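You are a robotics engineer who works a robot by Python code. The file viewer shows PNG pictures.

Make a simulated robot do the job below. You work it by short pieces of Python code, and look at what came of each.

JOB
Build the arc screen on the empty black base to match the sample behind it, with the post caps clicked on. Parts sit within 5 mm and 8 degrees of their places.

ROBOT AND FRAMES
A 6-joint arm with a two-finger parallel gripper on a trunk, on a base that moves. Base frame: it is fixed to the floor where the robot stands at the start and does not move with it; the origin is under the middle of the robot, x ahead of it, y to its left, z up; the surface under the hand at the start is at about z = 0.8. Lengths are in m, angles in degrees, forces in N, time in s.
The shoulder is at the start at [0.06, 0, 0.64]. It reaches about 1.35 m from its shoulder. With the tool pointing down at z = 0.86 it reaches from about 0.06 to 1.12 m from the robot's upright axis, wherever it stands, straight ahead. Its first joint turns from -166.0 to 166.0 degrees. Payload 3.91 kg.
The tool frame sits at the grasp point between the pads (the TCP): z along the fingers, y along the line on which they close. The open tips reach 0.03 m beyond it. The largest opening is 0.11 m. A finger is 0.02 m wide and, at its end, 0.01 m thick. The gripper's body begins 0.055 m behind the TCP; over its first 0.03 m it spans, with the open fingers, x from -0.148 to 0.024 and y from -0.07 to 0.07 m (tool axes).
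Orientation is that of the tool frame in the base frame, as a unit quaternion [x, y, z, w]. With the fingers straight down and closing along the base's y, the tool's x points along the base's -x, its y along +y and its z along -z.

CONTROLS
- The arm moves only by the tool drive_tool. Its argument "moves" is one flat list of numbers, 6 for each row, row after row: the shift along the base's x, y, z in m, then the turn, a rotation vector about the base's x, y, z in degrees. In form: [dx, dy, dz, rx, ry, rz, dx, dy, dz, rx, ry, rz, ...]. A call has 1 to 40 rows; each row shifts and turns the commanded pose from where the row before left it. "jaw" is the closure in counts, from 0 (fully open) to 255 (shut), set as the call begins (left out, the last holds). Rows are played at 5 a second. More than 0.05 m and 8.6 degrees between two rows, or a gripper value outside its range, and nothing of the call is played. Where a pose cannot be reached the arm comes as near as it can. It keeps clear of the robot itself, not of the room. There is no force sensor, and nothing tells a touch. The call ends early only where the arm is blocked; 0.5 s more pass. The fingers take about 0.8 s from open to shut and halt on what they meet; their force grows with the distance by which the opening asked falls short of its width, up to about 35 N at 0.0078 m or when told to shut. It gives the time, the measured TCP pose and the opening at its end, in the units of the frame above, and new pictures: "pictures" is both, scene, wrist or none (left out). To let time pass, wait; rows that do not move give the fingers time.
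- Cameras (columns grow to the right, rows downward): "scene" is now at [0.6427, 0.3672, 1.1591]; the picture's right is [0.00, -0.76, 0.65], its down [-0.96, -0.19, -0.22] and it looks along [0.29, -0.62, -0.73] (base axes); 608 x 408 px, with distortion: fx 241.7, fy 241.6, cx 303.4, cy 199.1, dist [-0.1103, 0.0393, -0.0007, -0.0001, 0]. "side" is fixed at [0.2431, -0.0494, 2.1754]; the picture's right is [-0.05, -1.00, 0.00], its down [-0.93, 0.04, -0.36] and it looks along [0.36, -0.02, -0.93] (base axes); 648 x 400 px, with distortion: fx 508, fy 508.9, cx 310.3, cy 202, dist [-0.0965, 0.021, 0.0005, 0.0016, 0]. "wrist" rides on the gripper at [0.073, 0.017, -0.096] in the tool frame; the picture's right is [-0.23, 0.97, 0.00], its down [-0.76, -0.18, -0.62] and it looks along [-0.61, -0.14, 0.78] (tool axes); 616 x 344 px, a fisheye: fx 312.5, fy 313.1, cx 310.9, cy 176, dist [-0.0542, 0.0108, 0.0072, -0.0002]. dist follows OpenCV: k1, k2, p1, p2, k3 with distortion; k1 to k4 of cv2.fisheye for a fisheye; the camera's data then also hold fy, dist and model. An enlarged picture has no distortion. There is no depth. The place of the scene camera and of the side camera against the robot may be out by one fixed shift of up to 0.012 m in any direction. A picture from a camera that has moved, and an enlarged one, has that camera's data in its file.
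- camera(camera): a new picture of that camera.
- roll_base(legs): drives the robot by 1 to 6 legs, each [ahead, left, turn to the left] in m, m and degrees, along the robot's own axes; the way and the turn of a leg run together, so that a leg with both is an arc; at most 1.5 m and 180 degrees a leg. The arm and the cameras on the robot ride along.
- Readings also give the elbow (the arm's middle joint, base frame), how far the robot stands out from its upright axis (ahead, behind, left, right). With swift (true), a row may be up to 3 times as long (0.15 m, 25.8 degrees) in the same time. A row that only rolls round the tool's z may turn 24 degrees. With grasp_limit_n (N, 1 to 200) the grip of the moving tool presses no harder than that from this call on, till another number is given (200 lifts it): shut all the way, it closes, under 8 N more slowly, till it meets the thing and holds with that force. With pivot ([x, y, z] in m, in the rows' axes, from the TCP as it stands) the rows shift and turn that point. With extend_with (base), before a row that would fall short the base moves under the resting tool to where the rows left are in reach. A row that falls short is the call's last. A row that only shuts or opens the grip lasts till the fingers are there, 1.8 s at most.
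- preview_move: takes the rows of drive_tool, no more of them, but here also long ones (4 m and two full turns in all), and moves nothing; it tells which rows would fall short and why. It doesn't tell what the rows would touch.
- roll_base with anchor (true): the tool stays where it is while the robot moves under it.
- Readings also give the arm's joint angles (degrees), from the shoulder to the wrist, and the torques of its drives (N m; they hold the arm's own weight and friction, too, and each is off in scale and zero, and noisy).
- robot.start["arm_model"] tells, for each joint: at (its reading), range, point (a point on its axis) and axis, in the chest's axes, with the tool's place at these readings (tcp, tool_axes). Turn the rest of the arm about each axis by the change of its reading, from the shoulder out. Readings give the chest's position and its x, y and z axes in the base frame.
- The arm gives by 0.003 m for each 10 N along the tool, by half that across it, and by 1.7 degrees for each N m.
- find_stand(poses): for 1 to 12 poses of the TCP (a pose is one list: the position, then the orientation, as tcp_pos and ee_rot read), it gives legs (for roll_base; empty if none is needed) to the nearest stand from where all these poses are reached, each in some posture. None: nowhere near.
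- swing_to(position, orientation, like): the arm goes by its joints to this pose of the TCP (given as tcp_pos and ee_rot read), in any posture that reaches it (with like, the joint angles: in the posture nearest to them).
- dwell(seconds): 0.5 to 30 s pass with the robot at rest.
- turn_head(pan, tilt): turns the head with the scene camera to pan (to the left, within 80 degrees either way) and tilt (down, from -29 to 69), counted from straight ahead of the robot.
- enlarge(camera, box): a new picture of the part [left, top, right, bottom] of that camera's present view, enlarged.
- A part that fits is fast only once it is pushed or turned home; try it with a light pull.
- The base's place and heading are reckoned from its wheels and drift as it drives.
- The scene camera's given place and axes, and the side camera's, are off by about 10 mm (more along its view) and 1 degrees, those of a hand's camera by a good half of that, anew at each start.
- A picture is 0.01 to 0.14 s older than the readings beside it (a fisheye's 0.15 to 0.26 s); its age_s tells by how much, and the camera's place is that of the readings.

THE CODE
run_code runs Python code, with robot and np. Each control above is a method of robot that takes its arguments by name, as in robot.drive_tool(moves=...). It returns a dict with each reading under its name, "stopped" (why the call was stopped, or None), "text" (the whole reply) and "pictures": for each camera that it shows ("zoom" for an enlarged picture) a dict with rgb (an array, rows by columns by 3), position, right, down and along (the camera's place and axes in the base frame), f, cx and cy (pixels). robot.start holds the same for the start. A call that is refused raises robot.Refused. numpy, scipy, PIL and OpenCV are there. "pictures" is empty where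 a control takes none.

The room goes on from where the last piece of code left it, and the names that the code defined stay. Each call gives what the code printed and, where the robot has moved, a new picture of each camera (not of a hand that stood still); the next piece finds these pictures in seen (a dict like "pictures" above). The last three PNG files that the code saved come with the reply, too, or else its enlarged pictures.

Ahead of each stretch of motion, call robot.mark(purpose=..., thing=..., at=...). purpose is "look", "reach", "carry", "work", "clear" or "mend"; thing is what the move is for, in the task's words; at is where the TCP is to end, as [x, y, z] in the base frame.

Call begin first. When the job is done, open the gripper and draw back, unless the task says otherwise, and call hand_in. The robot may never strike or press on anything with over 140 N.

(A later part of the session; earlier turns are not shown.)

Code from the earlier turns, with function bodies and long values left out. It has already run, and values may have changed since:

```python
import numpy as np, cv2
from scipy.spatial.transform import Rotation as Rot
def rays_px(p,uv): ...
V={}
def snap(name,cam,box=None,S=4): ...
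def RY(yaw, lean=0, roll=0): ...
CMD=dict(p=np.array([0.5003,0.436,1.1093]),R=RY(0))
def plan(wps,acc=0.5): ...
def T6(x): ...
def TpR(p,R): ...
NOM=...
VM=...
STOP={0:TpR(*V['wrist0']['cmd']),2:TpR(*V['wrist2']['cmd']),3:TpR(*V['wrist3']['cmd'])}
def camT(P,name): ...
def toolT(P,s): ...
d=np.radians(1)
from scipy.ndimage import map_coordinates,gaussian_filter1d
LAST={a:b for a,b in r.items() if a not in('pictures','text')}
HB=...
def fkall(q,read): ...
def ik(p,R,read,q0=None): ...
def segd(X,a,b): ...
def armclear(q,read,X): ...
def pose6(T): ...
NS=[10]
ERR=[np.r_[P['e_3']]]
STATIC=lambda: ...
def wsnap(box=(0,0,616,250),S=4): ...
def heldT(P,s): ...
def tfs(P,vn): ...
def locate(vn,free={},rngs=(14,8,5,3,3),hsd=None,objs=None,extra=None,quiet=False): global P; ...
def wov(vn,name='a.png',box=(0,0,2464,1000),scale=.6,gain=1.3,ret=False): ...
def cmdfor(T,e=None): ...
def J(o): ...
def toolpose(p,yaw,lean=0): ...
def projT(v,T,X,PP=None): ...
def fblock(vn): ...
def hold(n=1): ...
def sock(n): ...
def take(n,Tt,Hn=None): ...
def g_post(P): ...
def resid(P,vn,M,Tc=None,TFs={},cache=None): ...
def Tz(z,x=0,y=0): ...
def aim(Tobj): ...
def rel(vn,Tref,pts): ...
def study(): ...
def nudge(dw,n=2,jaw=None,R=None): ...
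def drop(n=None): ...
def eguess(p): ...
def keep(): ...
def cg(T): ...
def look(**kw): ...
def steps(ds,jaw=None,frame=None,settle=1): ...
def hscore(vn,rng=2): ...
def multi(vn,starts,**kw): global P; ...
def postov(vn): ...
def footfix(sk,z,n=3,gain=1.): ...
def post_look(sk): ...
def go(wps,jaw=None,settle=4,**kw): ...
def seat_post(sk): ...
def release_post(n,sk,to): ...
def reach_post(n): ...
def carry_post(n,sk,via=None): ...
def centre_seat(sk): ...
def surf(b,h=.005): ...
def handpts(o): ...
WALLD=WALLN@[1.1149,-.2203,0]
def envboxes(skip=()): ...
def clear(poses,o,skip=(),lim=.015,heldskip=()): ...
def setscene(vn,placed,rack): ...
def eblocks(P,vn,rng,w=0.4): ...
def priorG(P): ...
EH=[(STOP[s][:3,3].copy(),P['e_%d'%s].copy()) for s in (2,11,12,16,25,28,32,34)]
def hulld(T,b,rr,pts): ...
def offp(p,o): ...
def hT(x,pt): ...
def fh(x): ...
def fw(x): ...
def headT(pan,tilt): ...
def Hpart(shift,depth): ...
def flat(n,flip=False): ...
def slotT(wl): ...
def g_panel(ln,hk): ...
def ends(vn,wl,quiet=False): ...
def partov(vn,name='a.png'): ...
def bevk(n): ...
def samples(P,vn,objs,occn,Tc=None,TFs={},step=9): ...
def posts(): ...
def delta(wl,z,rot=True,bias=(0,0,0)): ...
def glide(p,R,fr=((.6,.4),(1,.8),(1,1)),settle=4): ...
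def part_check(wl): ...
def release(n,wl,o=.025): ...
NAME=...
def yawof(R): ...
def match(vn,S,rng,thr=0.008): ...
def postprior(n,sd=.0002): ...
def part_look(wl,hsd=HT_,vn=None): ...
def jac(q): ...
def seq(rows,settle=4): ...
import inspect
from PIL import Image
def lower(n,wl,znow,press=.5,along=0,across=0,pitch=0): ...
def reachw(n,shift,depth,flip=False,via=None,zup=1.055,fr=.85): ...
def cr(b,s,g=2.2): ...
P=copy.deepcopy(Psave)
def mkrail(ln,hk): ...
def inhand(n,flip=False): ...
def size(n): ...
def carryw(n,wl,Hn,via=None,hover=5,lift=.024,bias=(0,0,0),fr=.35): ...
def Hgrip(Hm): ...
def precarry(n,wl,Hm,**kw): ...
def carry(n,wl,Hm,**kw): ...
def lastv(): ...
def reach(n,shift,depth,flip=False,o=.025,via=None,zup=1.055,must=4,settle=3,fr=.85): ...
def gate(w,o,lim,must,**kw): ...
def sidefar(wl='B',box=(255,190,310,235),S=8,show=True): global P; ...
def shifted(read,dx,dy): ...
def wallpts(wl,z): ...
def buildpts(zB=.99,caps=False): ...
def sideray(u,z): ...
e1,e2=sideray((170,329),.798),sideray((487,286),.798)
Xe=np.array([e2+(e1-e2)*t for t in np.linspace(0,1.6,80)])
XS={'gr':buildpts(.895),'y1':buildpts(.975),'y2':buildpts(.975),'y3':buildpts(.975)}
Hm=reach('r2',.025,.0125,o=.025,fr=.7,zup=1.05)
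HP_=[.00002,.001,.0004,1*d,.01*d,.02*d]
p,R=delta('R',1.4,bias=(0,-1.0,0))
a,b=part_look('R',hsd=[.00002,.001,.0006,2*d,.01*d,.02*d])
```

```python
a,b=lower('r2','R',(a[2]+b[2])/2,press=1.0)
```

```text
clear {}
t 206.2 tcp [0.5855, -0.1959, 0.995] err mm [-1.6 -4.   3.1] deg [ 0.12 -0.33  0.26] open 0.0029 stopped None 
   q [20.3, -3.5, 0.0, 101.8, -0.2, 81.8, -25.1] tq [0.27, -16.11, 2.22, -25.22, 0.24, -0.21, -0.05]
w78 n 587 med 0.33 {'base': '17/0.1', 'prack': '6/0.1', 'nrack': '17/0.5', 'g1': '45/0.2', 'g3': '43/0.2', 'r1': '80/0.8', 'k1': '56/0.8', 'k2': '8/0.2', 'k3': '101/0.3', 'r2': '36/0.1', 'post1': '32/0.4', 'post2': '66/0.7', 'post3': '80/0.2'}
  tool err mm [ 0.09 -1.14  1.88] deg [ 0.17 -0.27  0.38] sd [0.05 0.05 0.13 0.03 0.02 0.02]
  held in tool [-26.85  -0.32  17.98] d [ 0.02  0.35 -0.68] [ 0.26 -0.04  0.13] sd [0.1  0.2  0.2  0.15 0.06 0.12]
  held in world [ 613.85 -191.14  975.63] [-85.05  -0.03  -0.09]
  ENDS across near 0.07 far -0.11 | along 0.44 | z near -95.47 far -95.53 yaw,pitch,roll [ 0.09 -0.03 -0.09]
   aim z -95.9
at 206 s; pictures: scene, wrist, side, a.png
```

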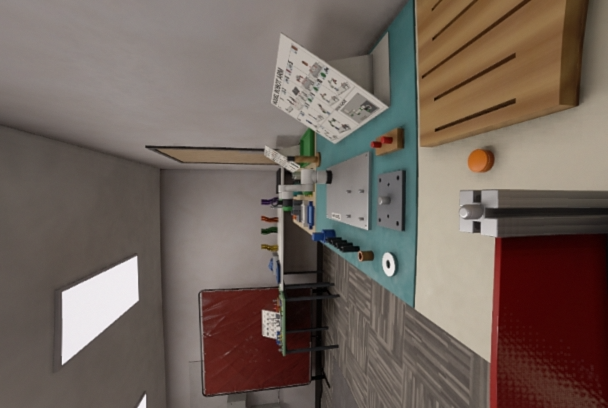

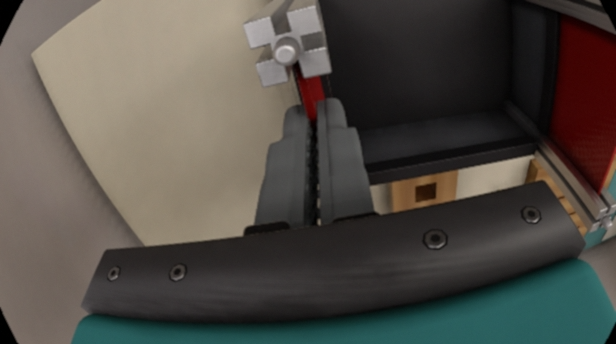

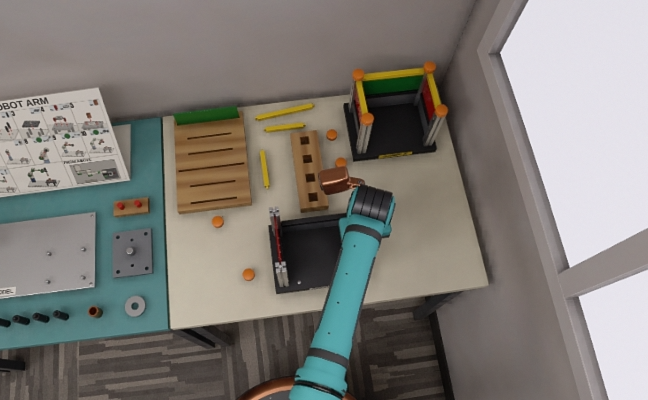

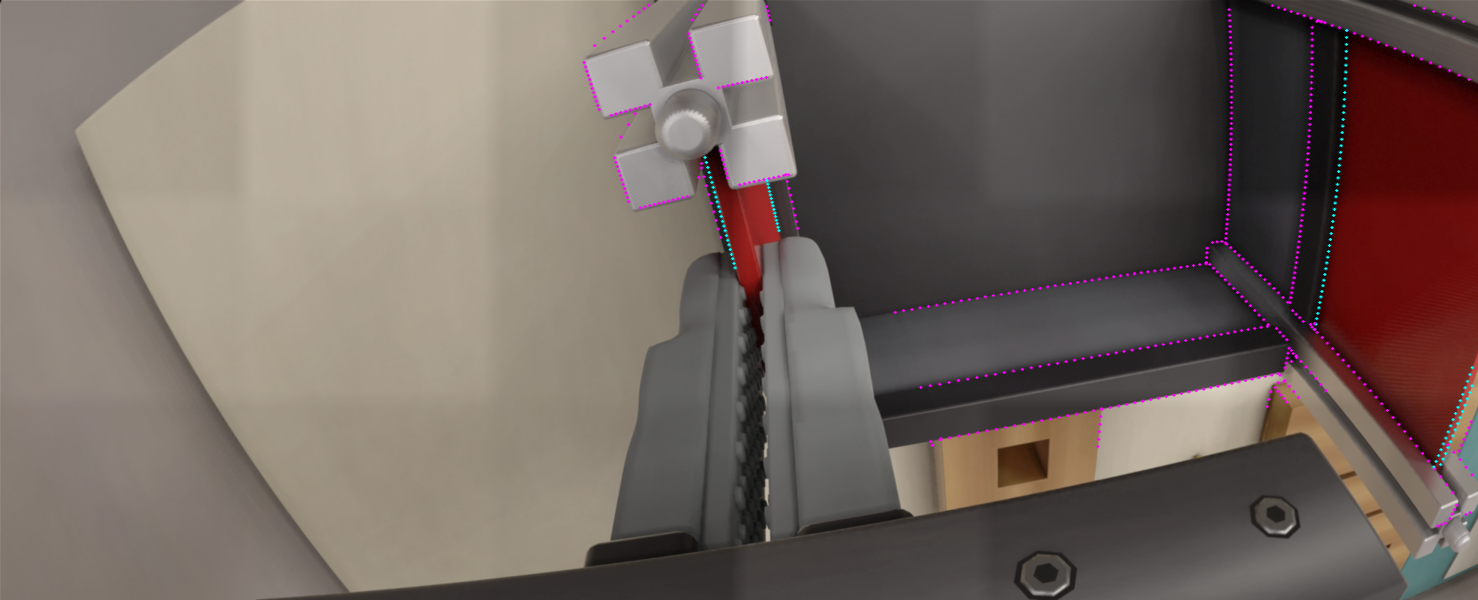

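```python
release('r2','R')
w=[dict(p=np.r_[CMD['p'][:2],1.075],v=.18)]
gate(w,.025,.012,4)
robot.mark(purpose='clear',thing=NAME['r2'],at=list(w[0]['p']))
r=go(w,settle=3)
ERR[0]=eguess(CMD['p']);vn=look();wov(vn);Tb0=toolT(P,NS[0]);R0read=dict(LAST);print(LAST)
print(inspect.getdoc(robot.roll_base))
```

```text
t 206.8 tcp [0.584, -0.1954, 0.9927] err mm [-3.1 -3.5  0.8] deg [ 0.11 -0.1   0.26] open 0.0251 stopped None 
   q [20.4, -3.5, 0.0, 101.9, -0.2, 81.7, -25.1] tq [0.2, -18.53, 2.59, -27.68, 0.09, -0.15, -0.05]
   clear {'fing-r2': (8.9, 0.0)}
t 208.3 tcp [0.5851, -0.1943, 1.0757] err mm [-2.  -2.4  0.7] deg [ 0.11 -0.1   0.26] open 0.0251 stopped None 
   q [20.3, -3.4, 0.0, 93.2, -0.2, 90.4, -25.0] tq [0.42, -19.1, 2.39, -27.32, 0.16, -0.15, -0.01]
w79 n 1042 med 0.37 {'base': '45/0.2', 'sbase': '12/0.5', 'prack': '33/0.2', 'nrack': '106/0.3', 'cap1': '12/0.4', 'g1': '33/0.6', 'g3': '35/0.3', 'r1': '140/1.0', 'r2': '156/0.2', 'k1': '57/0.3', 'k2': '49/0.5', 'k3': '93/0.2', 'y1': '40/0.2', 'post1': '23/0.4', 'post2': '35/1.3', 'post3': '106/0.2', 'post4': '67/0.7'}
  tool err mm [-0.21  0.12  0.24] deg [ 0.18 -0.27  0.26] sd [0.09 0.06 0.1  0.02 0.02 0.02]
{'stopped': None, 'time_s': 208.3, 'tcp_pos': [0.5851, -0.1943, 1.0757], 'ee_rot': [-0.041, 0.999, -0.001, -0.004], 'opening': 0.0251, 'joint angles': [20.3, -3.4, 0.0, 93.2, -0.2, 90.4, -25.0], 'joint torques': [0.42, -19.1, 2.39, -27.32, 0.16, -0.15, -0.01], 'elbow': [0.0712, -0.0043, 1.2379], "joints allow a turn about the tool's z of": [190.0, -140.0], 'robot x, y, heading': [0.0008, 0.0019, 0.2], 'stands out': [0.709, 0.305, 0.305, 0.305], 'chest position': [0.061, -0.0009, 0.6398], 'chest axes': [[1.0, 0.0, -0.0026], [0.0, 1.0, 0.0006], [0.0026, -0.0006, 1.0]], 'head pan, tilt': [79.9, 0.0]}
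None
at 208 s; pictures: scene, wrist, side, a.png
```

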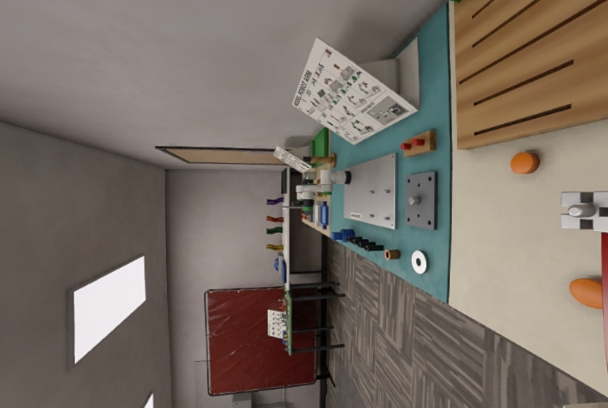

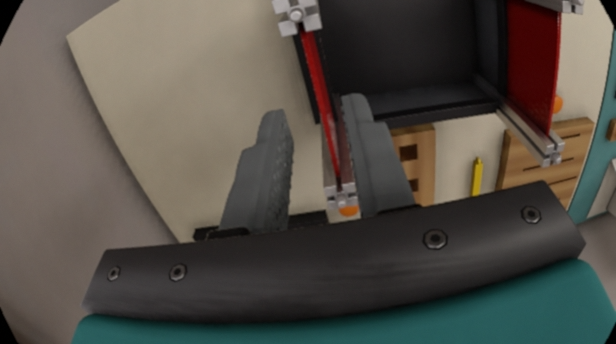

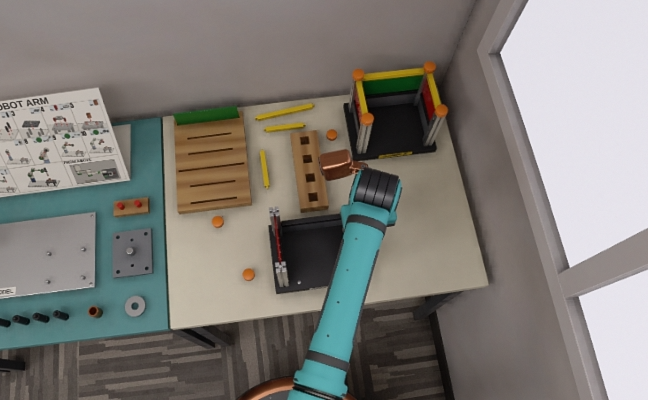

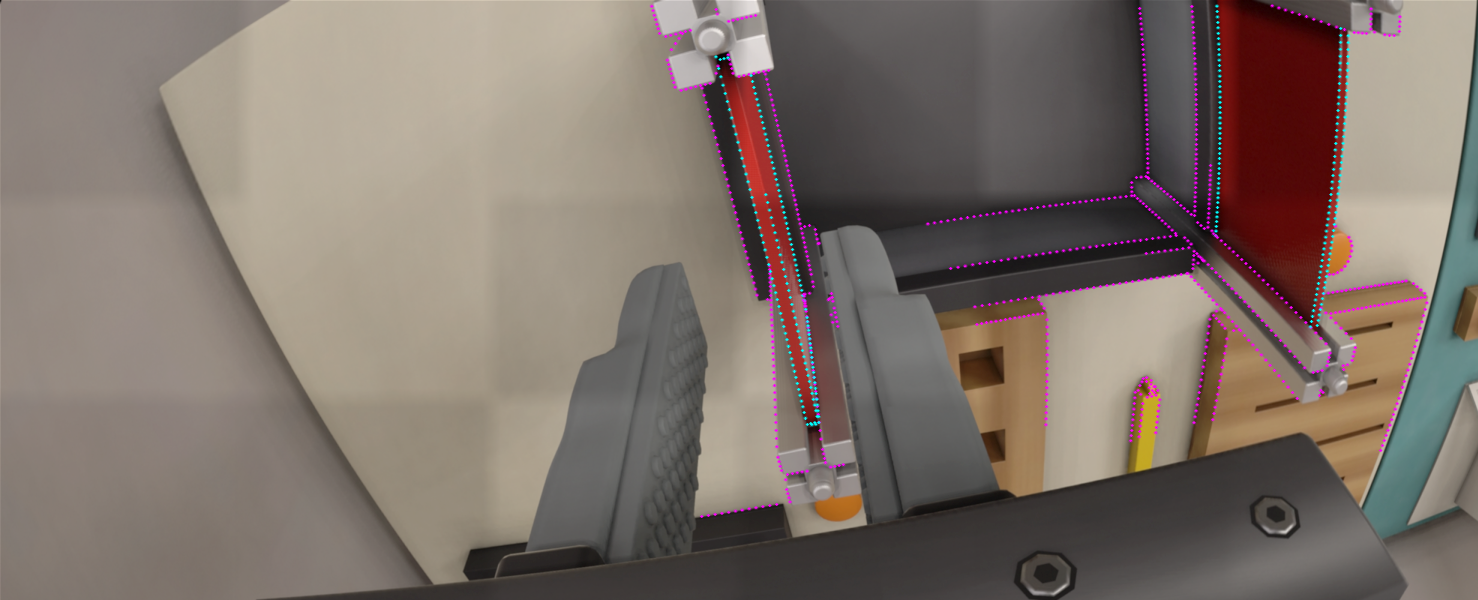

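```python
robot.mark(purpose='reach',thing=NAME['gr'],at=[1.034,.159,.9])
r=robot.roll_base(legs=[[.09,.21,0]])
print(r['text'])
LAST={a:b for a,b in r.items() if a not in('pictures','text')}
dr=np.array(LAST['robot x, y, heading'])-np.array(R0read['robot x, y, heading']);print(dr,np.array(LAST['tcp_pos'])-np.array(R0read['tcp_pos']))
CMD0=(CMD['p'].copy(),CMD['R']);e0=ERR[0].copy()
Dz=Rot.from_rotvec([0,0,dr[2]*d]);CMD['p']=Dz.apply(CMD0[0])+[dr[0],dr[1],0];CMD['R']=Dz*CMD0[1]
vn=wsnap();wov(vn)
```

```text
time_s: 210.3
tcp_pos: [0.672, 0.0178, 1.0763]
ee_rot: [-0.039, 0.999, 0.0, -0.003]
opening: 0.0251
joint angles: [20.3, -3.4, 0.0, 93.2, -0.2, 90.4, -25.0]
joint torques: [0.13, -18.68, 2.07, -27.58, 0.23, -0.01, -0.02]
elbow: [0.1567, 0.2117, 1.2326]
robot x, y, heading: [0.0858, 0.2179, -0.2]
stands out: [0.709, 0.305, 0.305, 0.305]
chest position: [0.1492, 0.2149, 0.6393]
chest axes: [[1.0, -0.0039, -0.0027], [0.0039, 1.0, 0.0006], [0.0027, -0.0006, 1.0]]
head pan, tilt: [79.9, 0.0]
[ 0.085  0.216 -0.4  ] [0.0869 0.2121 0.0006]
at 210 s; pictures: scene, wrist, side, a.png
```

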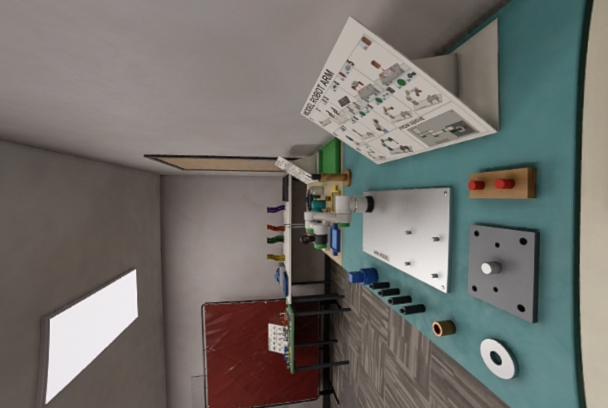

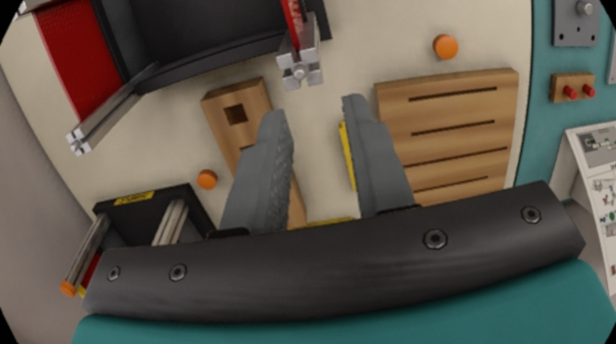

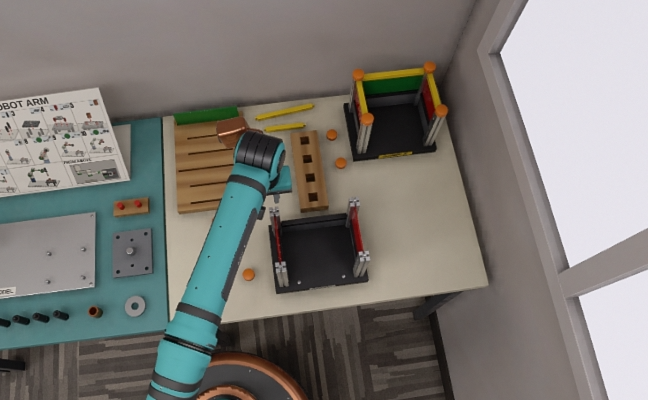

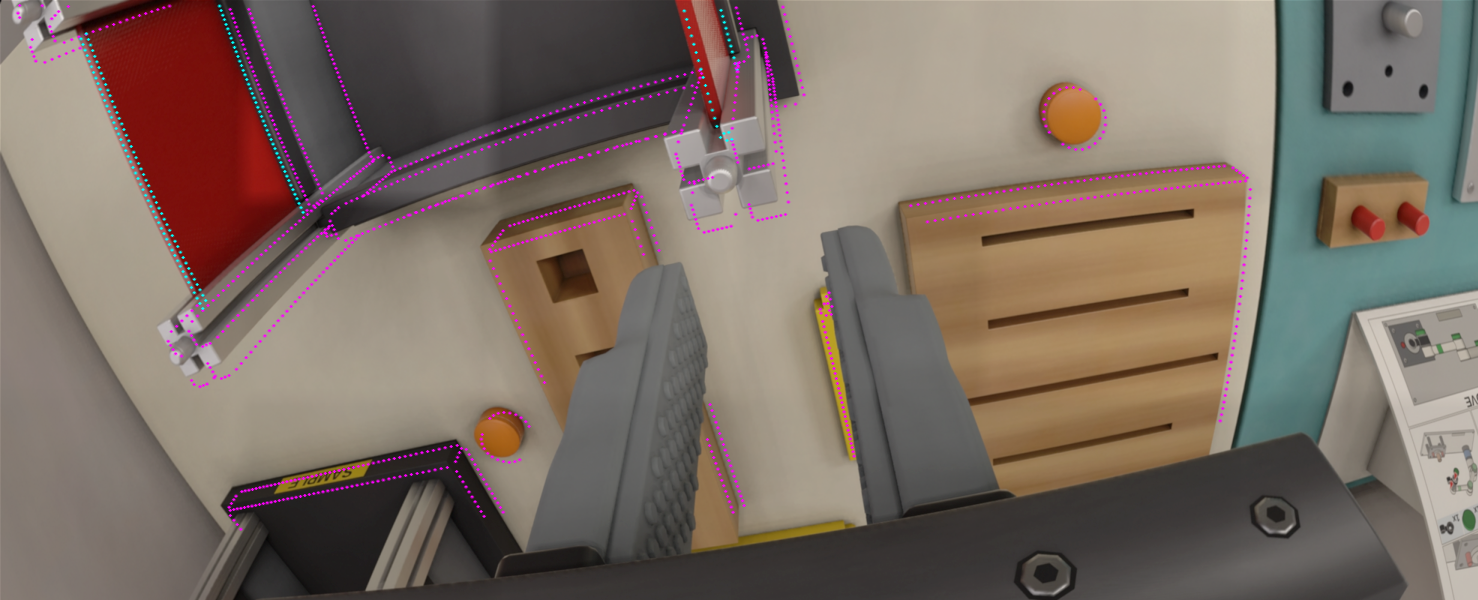

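```python
ek='e_%d'%NS[0];P[ek][:3]+=[.004,.002,0]
locate(vn,rngs=(24,18,14,10,8),quiet=True);locate(vn,rngs=(8,5,3,3));wov(vn)
Tb1=toolT(P,NS[0]);D=Tb1@np.linalg.inv(Tb0);print(D[:3,3]*1000,np.degrees(Rot.from_matrix(D[:3,:3]).as_rotvec()),(Tb1[:3,3]-Tb0[:3,3])*1000)
```

```text
w80 n 1245 med 0.44 {'base': '71/0.4', 'sbase': '122/0.4', 'prack': '126/0.2', 'nrack': '136/0.3', 'cap1': '24/0.2', 'cap3': '24/0.2', 'g1': '1/2.2', 'g2': '32/0.2', 'g3': '48/1.1', 'r1': '28/1.3', 'r2': '142/0.3', 'k1': '14/0.8', 'k2': '82/0.7', 'k3': '109/0.8', 'y1': '45/0.3', 'post2': '27/0.6', 'post3': '90/0.5', 'post4': '124/1.3'}
  tool err mm [3.73 2.36 0.36] deg [ 0.22 -0.25  0.6 ] sd [0.08 0.07 0.07 0.02 0.02 0.01]
[ 87.2794 215.5777   0.5477] [ 0.043   0.0276 -0.0609] [ 87.5922 214.1468   0.1206]
at 210 s; pictures: a.png
```

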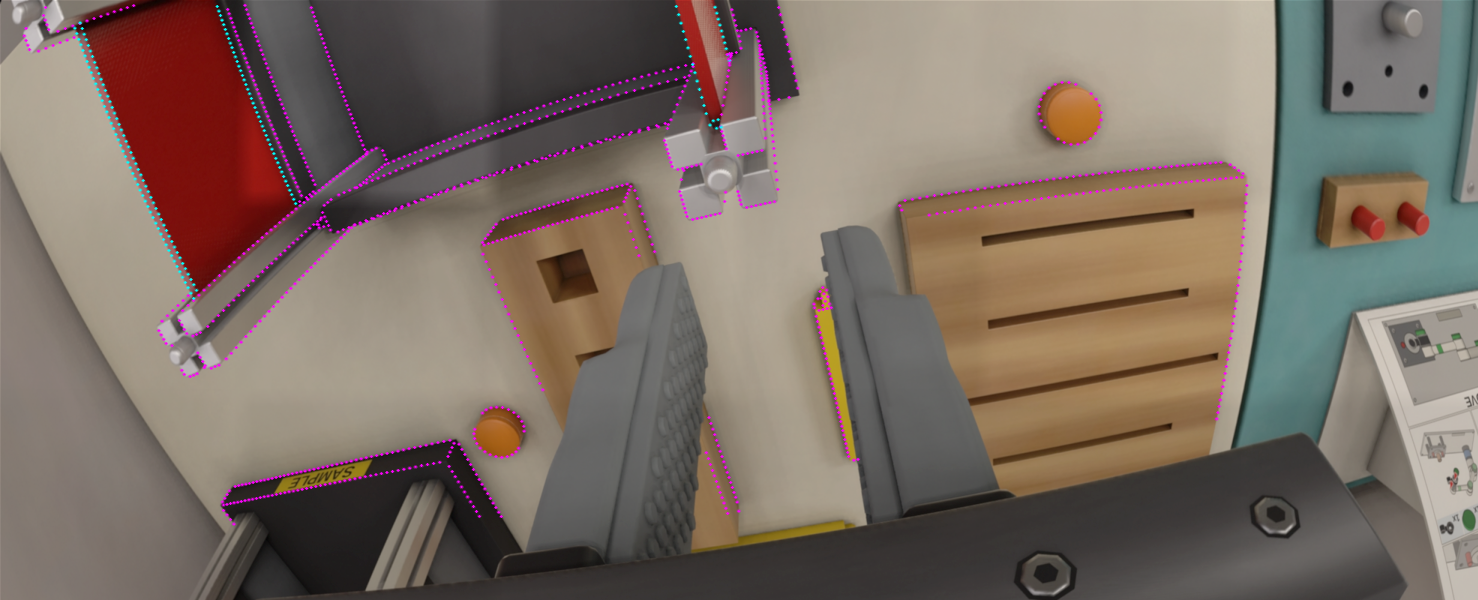

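```python
mv=np.r_[(Tb1[:3,3]-Tb0[:3,3])[:2],0];Dz=Rot.from_rotvec([0,0,-.06*d])
CMD['p']=CMD0[0]+mv;CMD['R']=Dz*CMD0[1]
STOP[NS[0]]=TpR(CMD['p'],CMD['R']);P[ek]=np.r_[Tb1[:3,3]-CMD['p'],(Rot.from_matrix(Tb1[:3,:3])*CMD['R'].inv()).as_rotvec()];ERR[0]=P[ek].copy();print(ERR[0][:3]*1000,np.degrees(ERR[0][3:]))
EHold=list(EH);EH[:]=[(q+mv,e) for q,e in EHold];keep()
HD=[Rot.from_rotvec([0,0,-.16*d])]
def torows(poses):
    p,R=CMD['p'],CMD['R'];rows=[]
    for q,Q in poses:
        rows+=list(HD[0].apply(q-p))+list(HD[0].apply(np.degrees((Q*R.inv()).as_rotvec())));p,R=q,Q
    return [float(x) for x in rows]
def armpath(w,X):
    q=None;o=[];te=[]
    for p,R in plan(w):
        q=ik(p,R,LAST,q);o.append(armclear(q,LAST,X));s=fkall(q,LAST);te.append(segd(Xe,s[1],s[3]).min()-.07)
    print('   arm clear: build %.0f at %d/%d, table edge %.0f'%(min(o)*1000,np.argmin(o),len(o),min(te)*1000),'q end',q.round(0));return min(o),min(te)
G=flat('gr')@np.linalg.inv(Hpart(.055,.0125));c=cg(G);print(c['p'],yawof(c['R']))
w=[dict(p=np.r_[CMD['p'][:2]+(c['p'][:2]-CMD['p'][:2])*.72,1.07],R=RY(5+90*.95),b=.05),dict(p=c['p']+[0,0,.11],R=c['R'],b=.05),dict(c,v=.11)]
print(len(plan(w)),clear(plan(w),.025,lim=.04,skip=('gr',)));armpath(w,XS['gr'])
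pv=robot.preview_move(moves=torows(plan(w)));print(pv['text'])
```

```text
[-0.2135  0.1233  0.364 ] [ 0.2179 -0.2446  0.2581]
[1.0332 0.1594 0.8998] 94.84312520845798
19 {'rail-wall': (-6.1, 0.89), 'body-wall': (-7.1, 0.89), 'flange-wall': (6.9, 0.91), 'fing-wall': (19.4, 0.89), 'blk-wall': (26.9, 0.89), 'brk-wall': (36.9, 0.89)}
   arm clear: build 153 at 14/19, table edge 70 q end [  3.  30.  -0.  67.  -0.  83. -98.]
every row is in reach
at 210 s; pictures: scene, wrist, side
```

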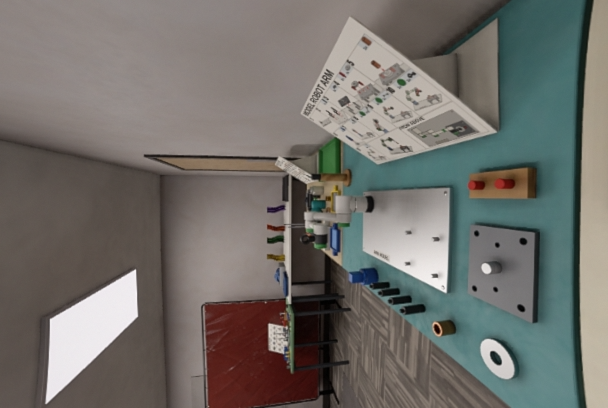

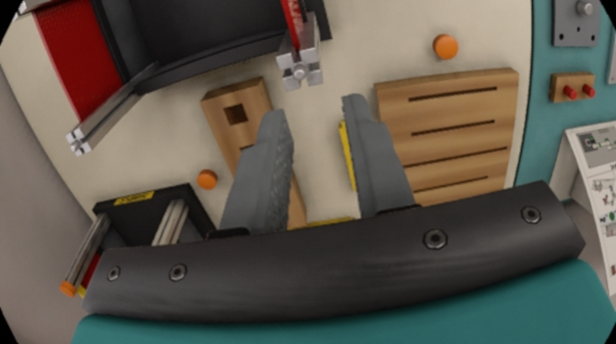

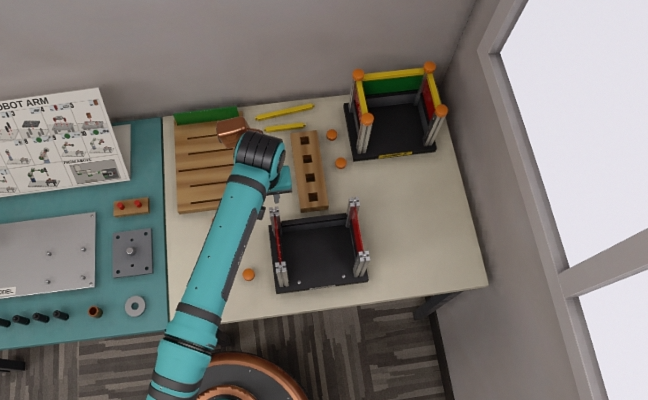

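```python
print(WALLD,{k:np.round(b,4).tolist() for k,b in HB.items()})
print([k for k in V])
Rw=Rot.from_rotvec([0,0,-4.9*d])
for n in['gr','y2','y3','nrack','sbase','prack']: print(n,(Rw.apply(P['o_'+n][:3])*1000).round(1),np.degrees(P['o_'+n][3]).round(2))
a_=V['w70']['rgb'][0:700,0:900];b_=V['w74']['rgb'][0:700,300:1200]
Image.fromarray(np.clip(np.hstack([a_,b_])*1.7,0,255).astype(np.uint8)).save('a.png')
z=robot.enlarge(camera='side',box=[150,40,470,160])['pictures']['zoom']['rgb'];Image.fromarray(np.clip(z*1.4,0,255).astype(np.uint8)).resize((z.shape[1]*2,z.shape[0]*2),Image.BICUBIC).save('b.png')
```

```text
1.0920080225560795 {'head': [0.0242, -0.0333, -0.0007, 0.091, 0.0331, 0.0386], 'wcam': [-0.012, -0.013, -0.038, 0.013, 0.012, -0.003], 'rail': [-0.024, -0.055, -0.075, 0.024, 0.055, -0.055], 'body': [-0.026, -0.056, -0.115, 0.026, 0.056, -0.075], 'blk': [-0.045, -0.022, -0.118, -0.026, 0.022, -0.085], 'fL': [-0.01, 0.055, -0.04, 0.01, 0.068, 0.03], 'fR': [-0.01, -0.068, -0.04, 0.01, -0.055, 0.03], 'brk': [-0.097, -0.012, -0.15, -0.02, 0.022, -0.114], 'wbrk': [0.026, -0.005, -0.14, 0.085, 0.03, -0.108], 'flange': [-0.042, -0.042, -0.2, 0.042, 0.042, -0.115]}
['side0', 'scene0', 'wrist0', 'scene1', 'side1', 'scene2', 'wrist2', 'side2', 'scene3', 'wrist3', 'side3', 'side4', 'scene4', 'w11', 'w12', 'w13', 'w14', 'w15', 'w16', 'w17', 'w18', 'w19', 'w20', 'w21', 'w22', 'w23', 'w24', 'w25', 'w26', 'w27', 'w28', 'w29', 'w30', 'w31', 'w32', 'w33', 'w34', 'side5', 'w35', 'side6', 'w36', 'w36z', 'w37', 'w38', 'w39', 'w40', 'w41', 'w42', 'w43', 'w44', 'w45', 'w46', 'w47', 'w48', 'w49', 'w50', 'w51', 'w52', 'w53', 'w54', 'w55', 'w56', 'w57', 'w58', 'w59', 'w60', 'w61', 'w62', 'w63', 'w64', 'w65', 'w66', 'w67', 'sf', 'w68', 'w69', 'w70', 'w71', 'w72', 'w73', 'w74', 'w75',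 'w76', 'w77', 'w78', 'w79', 'w80']
gr [1042.8  125.7  882.2] 4.78
y2 [ 997.4 -100.5  811.4] 4.8
y3 [1050.8 -106.9  811.4] 11.54
nrack [905.1 126.  822.5] 4.81
sbase [ 954.  -413.2  821.2] 4.88
prack [ 841.1 -153.2  832.2] 4.84
at 210 s; pictures: a.png, b.png
```

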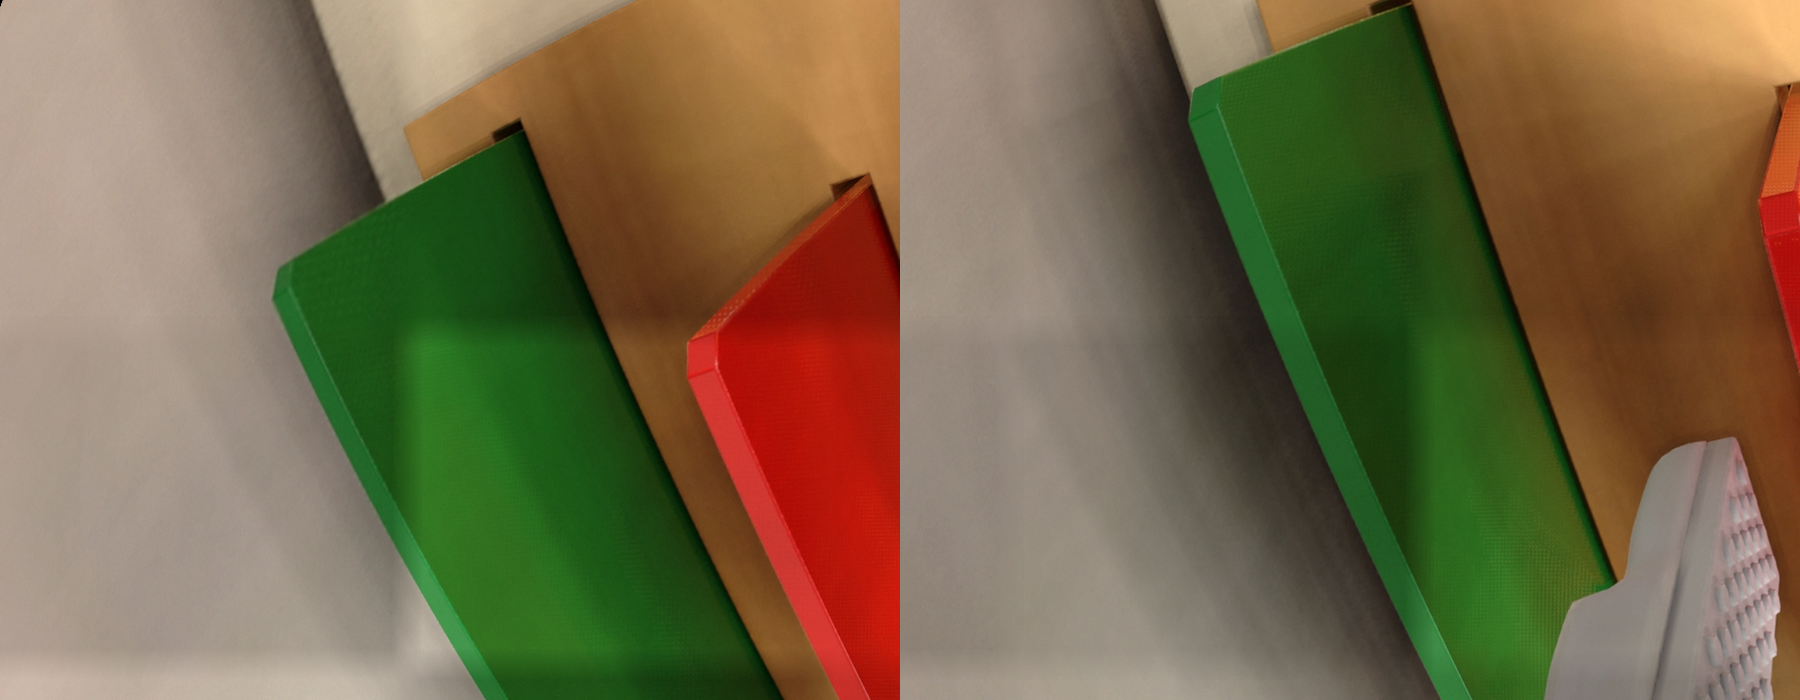

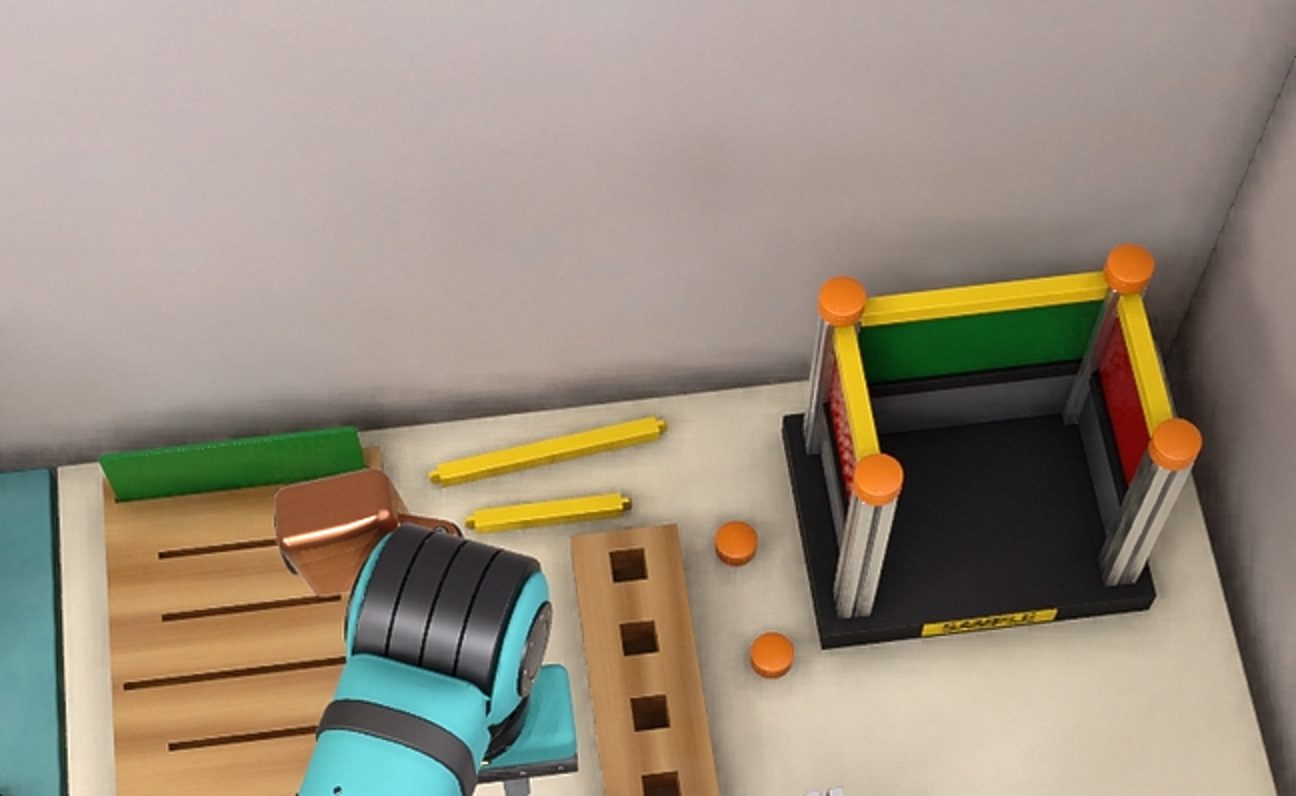

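```python
ims=[]
for k in ['scene0','scene1','scene2','scene3','scene4','side0']:
    v=V[k];T=camT(P,k);print(k,v['rgb'].shape,v['S'],T[:3,3].round(3),T[:3,2].round(2))
    im=v['rgb'].copy();ims.append(cv2.resize(im,(600,400),interpolation=cv2.INTER_AREA))
Image.fromarray(np.vstack([np.hstack(ims[:3]),np.hstack(ims[3:])])).save('a.png')
```

```text
scene0 (1632, 2432, 3) 4 [0.63  0.386 1.159] [ 0.28 -0.63 -0.73]
scene1 (1224, 1824, 3) 3 [0.553 0.438 1.137] [-0.51 -0.07 -0.86]
scene2 (1632, 2432, 3) 4 [0.702 0.163 1.13 ] [-0.5  -0.09 -0.86]
scene3 (1632, 2432, 3) 4 [ 0.817 -0.079  1.118] [-0.5  -0.11 -0.86]
Traceback (most recent call last):
  File "code122", line 3, in <module>
    v=V[k];T=camT(P,k);print(k,v['rgb'].shape,v['S'],T[:3,3].round(3),T[:3,2].round(2))
             ~~~~^^^^^
  File "code14", line 28, in camT
    m,s=VM[name];T=NOM[m]@T6(P['m_'+m])
        ~~^^^^^^
KeyError: 'scene4'
at 210 s; pictures: none, as the robot has not moved
```

```python
snap('wc','wrist',[0,150,130,344],4);VM['wc']=('wrist',NS[0]);V['wc']['held']=None;V['wc']['open']=LAST['opening']
g=lambda im,k:np.clip((im.astype(float)-40)*k,0,255).astype(np.uint8)
Image.fromarray(g(cv2.resize(V['scene0']['rgb'],None,fx=.6,fy=.6,interpolation=cv2.INTER_AREA),1.6)).save('a.png')
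Image.fromarray(g(V['wc']['rgb'][500:1376,0:700],2.2)).save('b.png')
Image.fromarray(g(V['side0']['rgb'][0:800,1400:2400],1.6)).save('c.png');print(V['side0']['rgb'].shape)
```

```text
(2400, 3888, 3)
at 210 s; pictures: a.png, b.png, c.png
```

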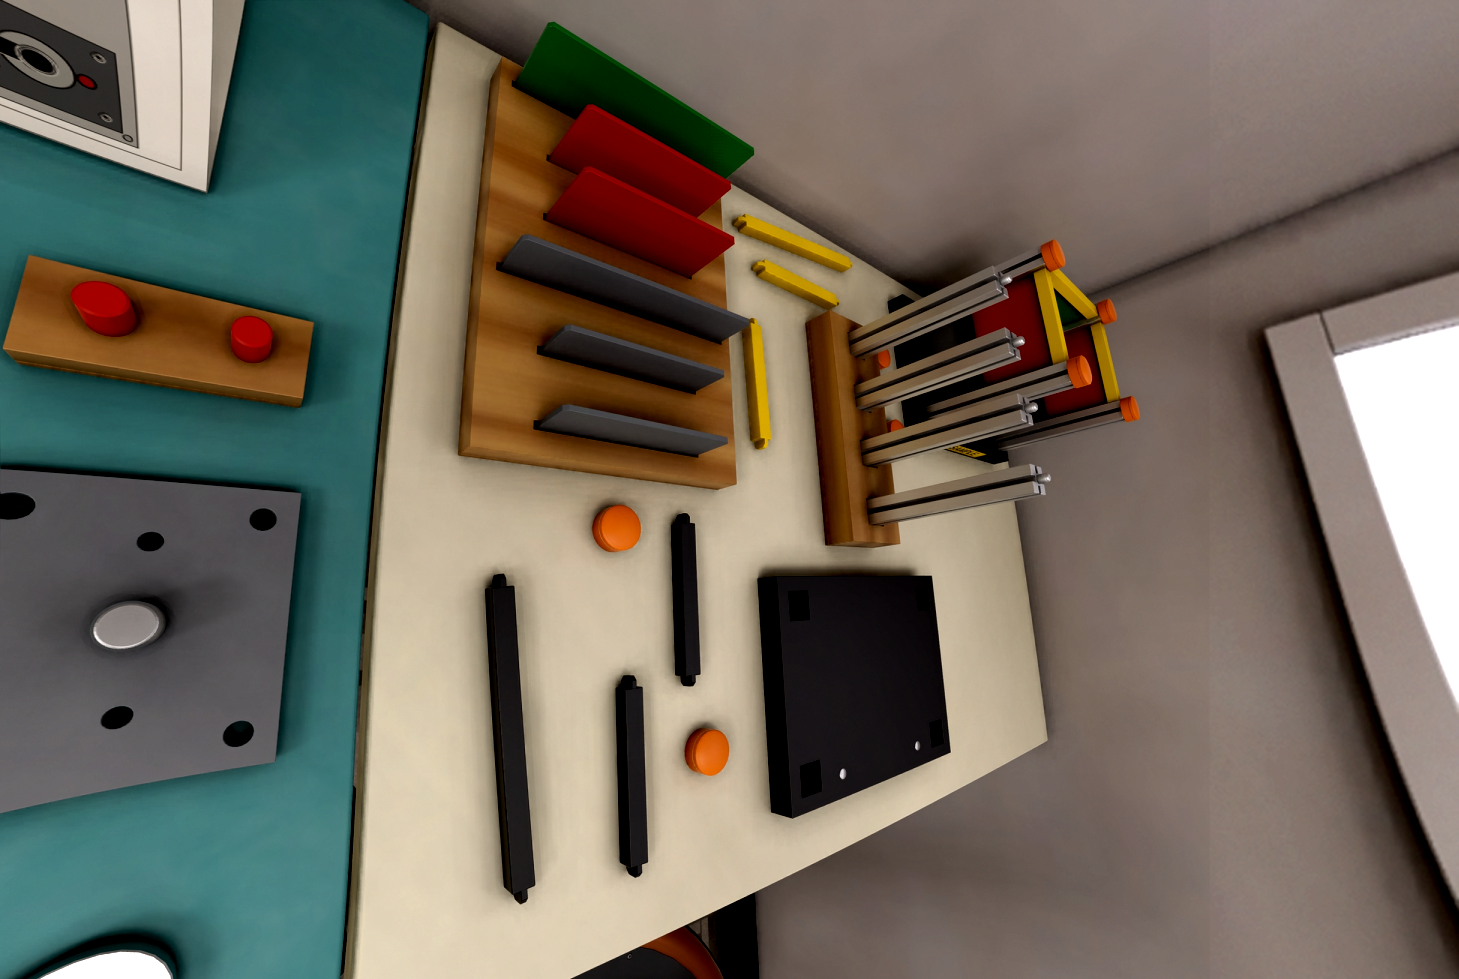

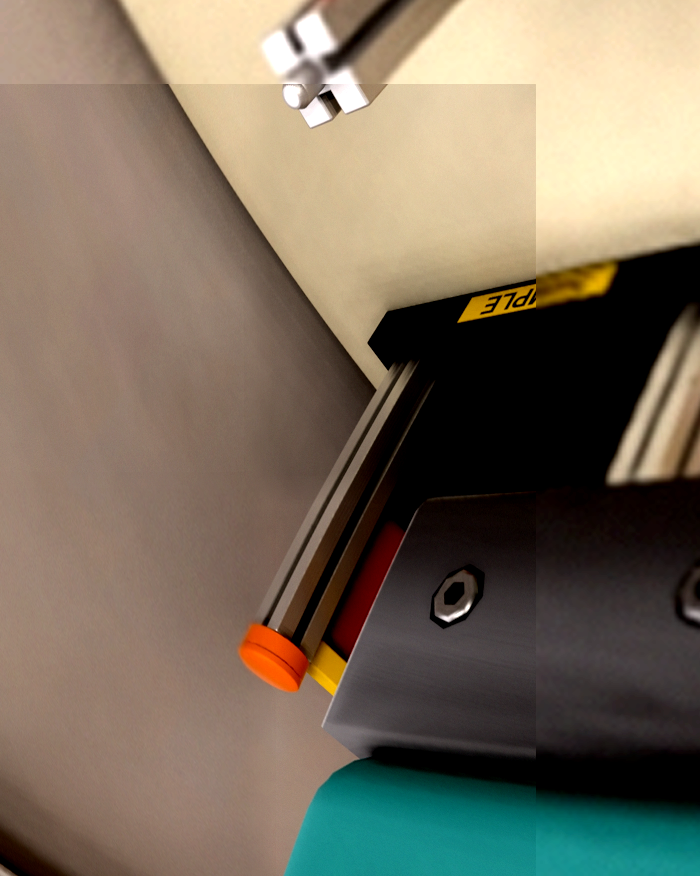

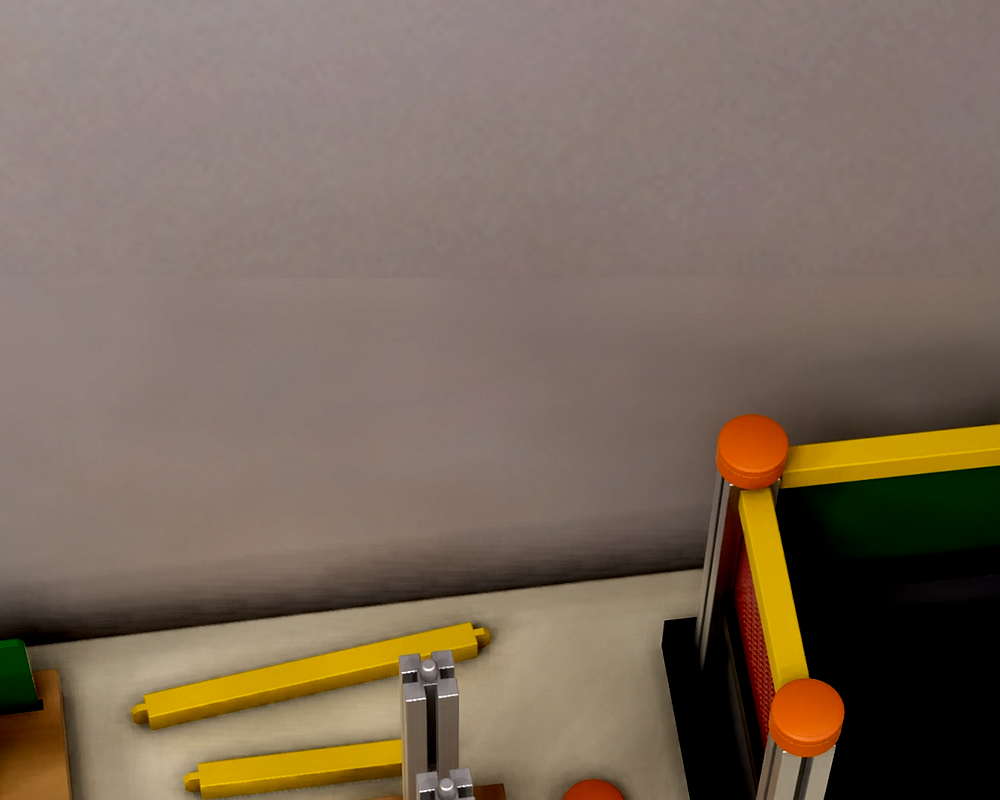

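```python
snap('sc','side',[400,0,520,140],4);VM['sc']=('side',None)
def darkline(vn,a,b,w,n=30,sg=2):
    im=V[vn]['rgb'].astype(np.float32).mean(2);a=np.array(a,float);b=np.array(b,float);t=(b-a)/np.linalg.norm(b-a);nn=np.array([-t[1],t[0]]);ss=np.arange(-w,w+.1,.5);out=[]
    for f in np.linspace(0,1,n):
        c=a+(b-a)*f;g=(c[None,None]+ss[:,None,None]*nn+np.arange(-6,7)[None,:,None]*t).astype(np.float32)
        pr=cv2.remap(im,g[...,0],g[...,1],cv2.INTER_LINEAR).mean(1);G=gaussian_filter1d(pr,sg*2,order=2,mode='nearest');G[:8]=G[-8:]=0;out.append(c+ss[G.argmax()]*nn)
    return np.array(out)
u1=darkline('scene0',np.array([1120,277])/.6,np.array([1440,157])/.6,22,sg=2.5)
Image.fromarray(np.clip((V['sc']['rgb'][0:560,1600:2080].astype(float)-40)*2,0,255).astype(np.uint8)).resize((960,1120)).save('a.png')
im=np.clip((V['scene0']['rgb'].astype(float)-40)*2,0,255).astype(np.uint8)
for q in u1: cv2.circle(im,(int(q[0]),int(q[1])),2,(255,0,255),-1)
Image.fromarray(im[150:560,1750:2432]).save('b.png')
```

```text
at 210 s; pictures: a.png, b.png
```

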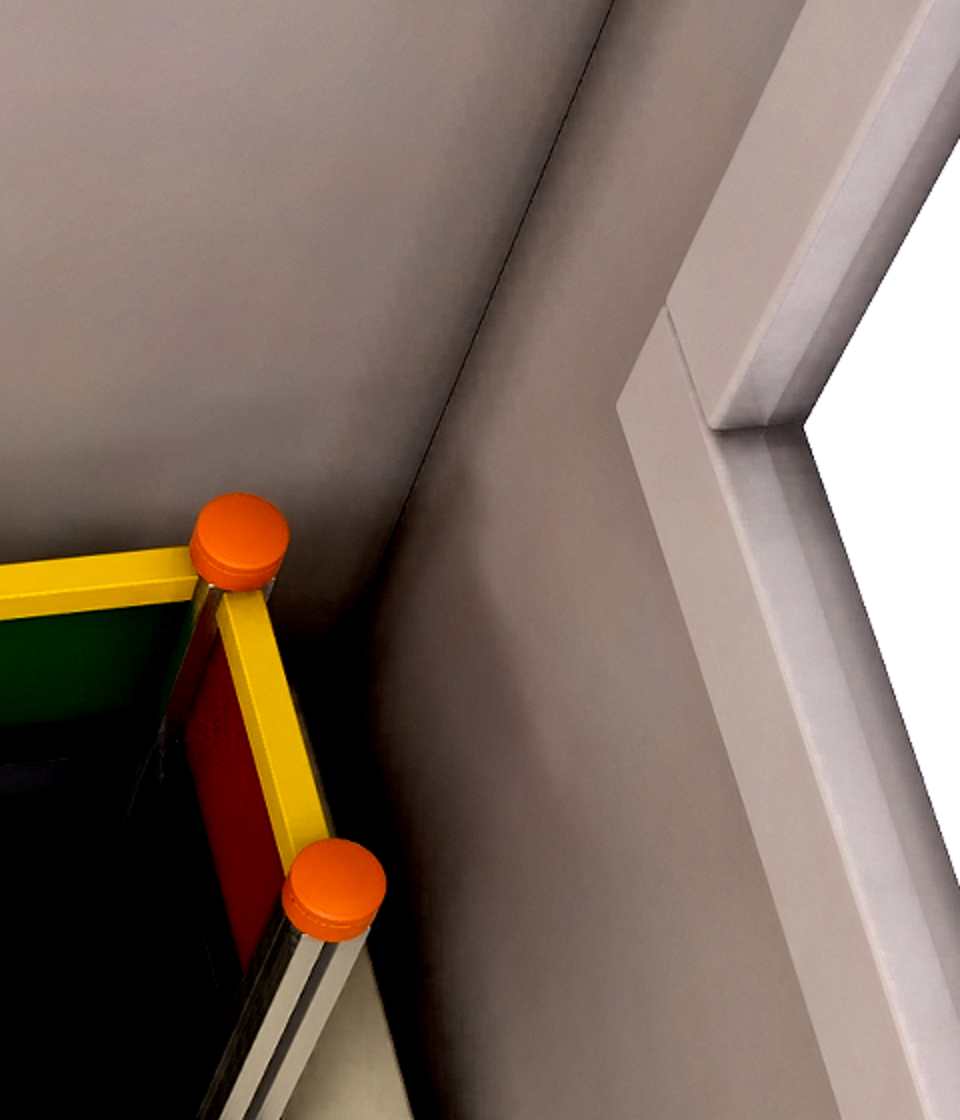

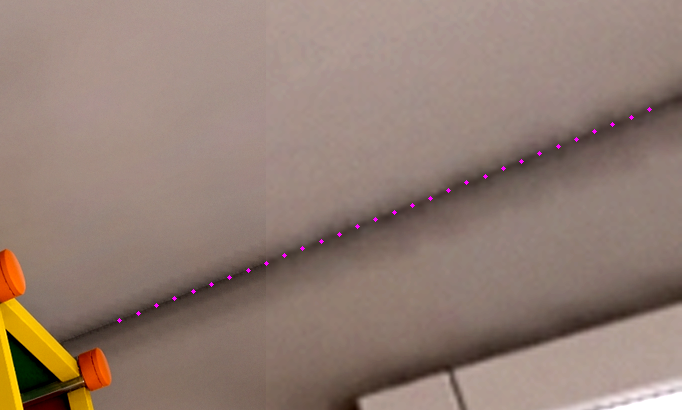

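```python
u2=darkline('sc',np.array([1600+605/2,20/2]),np.array([1600+395/2,530/2]),6,sg=.8)
def az(vn,u,T):
    r=rays_px(V[vn],u)@T[:3,:3].T;return np.degrees(np.arctan2(r[:,1],r[:,0]))
T1,T2=camT(P,'scene0'),camT(P,'side0');a1,a2=az('scene0',u1,T1),az('sc',u2,T2);print(a1.round(2),a2.round(2),T1[:3,3],T2[:3,3])
def inter(A1,A2):
    M=np.array([[np.cos(A1*d),-np.cos(A2*d)],[np.sin(A1*d),-np.sin(A2*d)]]);s=np.linalg.solve(M,T2[:2,3]-T1[:2,3]);return np.r_[T1[:2,3]+s[0]*M[:,0],0]
for A1 in(np.median(a1[:8]),np.median(a1)):
    for A2 in(np.median(a2[-8:]),np.median(a2)): c_=inter(A1,A2);print(c_.round(4),Rw.apply(c_).round(4))
# the table's back edge and right edge, and the right wall's foot
for u in[(1400+300,607),(1400+690,570)]:
    r=rays_px(V['side0'],np.array([u],float))[0]@T2[:3,:3].T;X=T2[:3,3]+r*(.798-T2[2,3])/r[2];print('edge',Rw.apply(X).round(4))
print(Rw.apply(e2).round(4),Rw.apply(e1).round(4))
```

```text
[-60.   -60.02 -60.   -60.01 -60.   -60.01 -60.   -60.01 -60.   -59.97 -60.01 -60.   -60.01 -59.98 -60.   -60.01 -59.98 -60.   -60.   -59.97 -59.99 -59.99
 -60.01 -59.97 -59.96 -60.   -59.98 -59.99 -59.99 -59.97] [-27.29 -27.29 -27.29 -27.29 -27.29 -27.29 -27.29 -27.29 -27.29 -27.29 -27.29 -27.29 -27.29 -27.29 -27.29 -27.29 -27.29 -27.29 -27.29 -27.29 -27.29 -27.29
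 -27.29 -27.29 -27.29 -27.29 -27.27 -27.29 -27.29 -27.29] [0.6303 0.3855 1.1593] [ 0.2386 -0.0507  2.158 ]
[ 1.1549 -0.5235  0.    ] [ 1.106  -0.6202  0.    ]
[ 1.1549 -0.5235  0.    ] [ 1.106  -0.6202  0.    ]
[ 1.1552 -0.5237  0.    ] [ 1.1063 -0.6204  0.    ]
[ 1.1552 -0.5236  0.    ] [ 1.1063 -0.6204  0.    ]
edge [ 1.0959 -0.1046  0.798 ]
edge [ 1.091  -0.3092  0.798 ]
[ 0.442  -0.5885  0.798 ] [0.4435 0.2736 0.798 ]
at 210 s; pictures: none, as the robot has not moved
```

```python
WALLD=1.106
snap('sh','side',[205,105,305,225],6);VM['sh']=('side',None)
Tt=toolT(P,NS[0]);Tw=NOM['wrist']@T6(P['m_wrist']);Tc=camT(P,'side0');v=V['sh']
im=np.clip(v['rgb'].astype(float)*1.3,0,255).astype(np.uint8);box=(205*6,105*6,305*6,225*6);sc=1.7
im=cv2.resize(im[box[1]:box[3],box[0]:box[2]],None,fx=sc,fy=sc,interpolation=cv2.INTER_CUBIC)
def drawbox(b,T,col):
    C=np.array([[b[i*3],b[j*3+1],b[k*3+2]] for i in(0,1) for j in(0,1) for k in(0,1)])@T[:3,:3].T+T[:3,3];u=(projT(v,Tc,C,P)-box[:2]+.5)*sc-.5
    for i in range(8):
        for m in(1,2,4):
            if not i&m: cv2.line(im,tuple(u[i].astype(int)),tuple(u[i|m].astype(int)),col,1,cv2.LINE_AA)
for k in['rail','body','head']: drawbox(HB[k],Tt@(headT(80,0) if k=='head' else np.eye(4)),(255,0,255) if k!='rail' else (255,255,0))
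s=fkall(LAST['joint angles'],LAST);print(s.round(3),Tt[:3,3]);u=(projT(v,Tc,s[4:7],P)-box[:2]+.5)*sc-.5
for q in u: cv2.circle(im,tuple(q.astype(int)),4,(255,0,0),-1)
print('px per mm at wrist',v['f']/np.linalg.norm(s[5]-Tc[:3,3])*sc/1000)
Image.fromarray(im).save('a.png')
```

```text
[[0.147 0.214 0.49 ]
 [0.148 0.214 0.64 ]
 [0.138 0.217 0.818]
 [0.158 0.209 1.234]
 [0.322 0.147 1.281]
 [0.67  0.017 1.282]
 [0.67  0.017 1.212]] [0.6744 0.0223 1.0754]
px per mm at wrist 5.293280729505993
at 210 s; pictures: a.png
```

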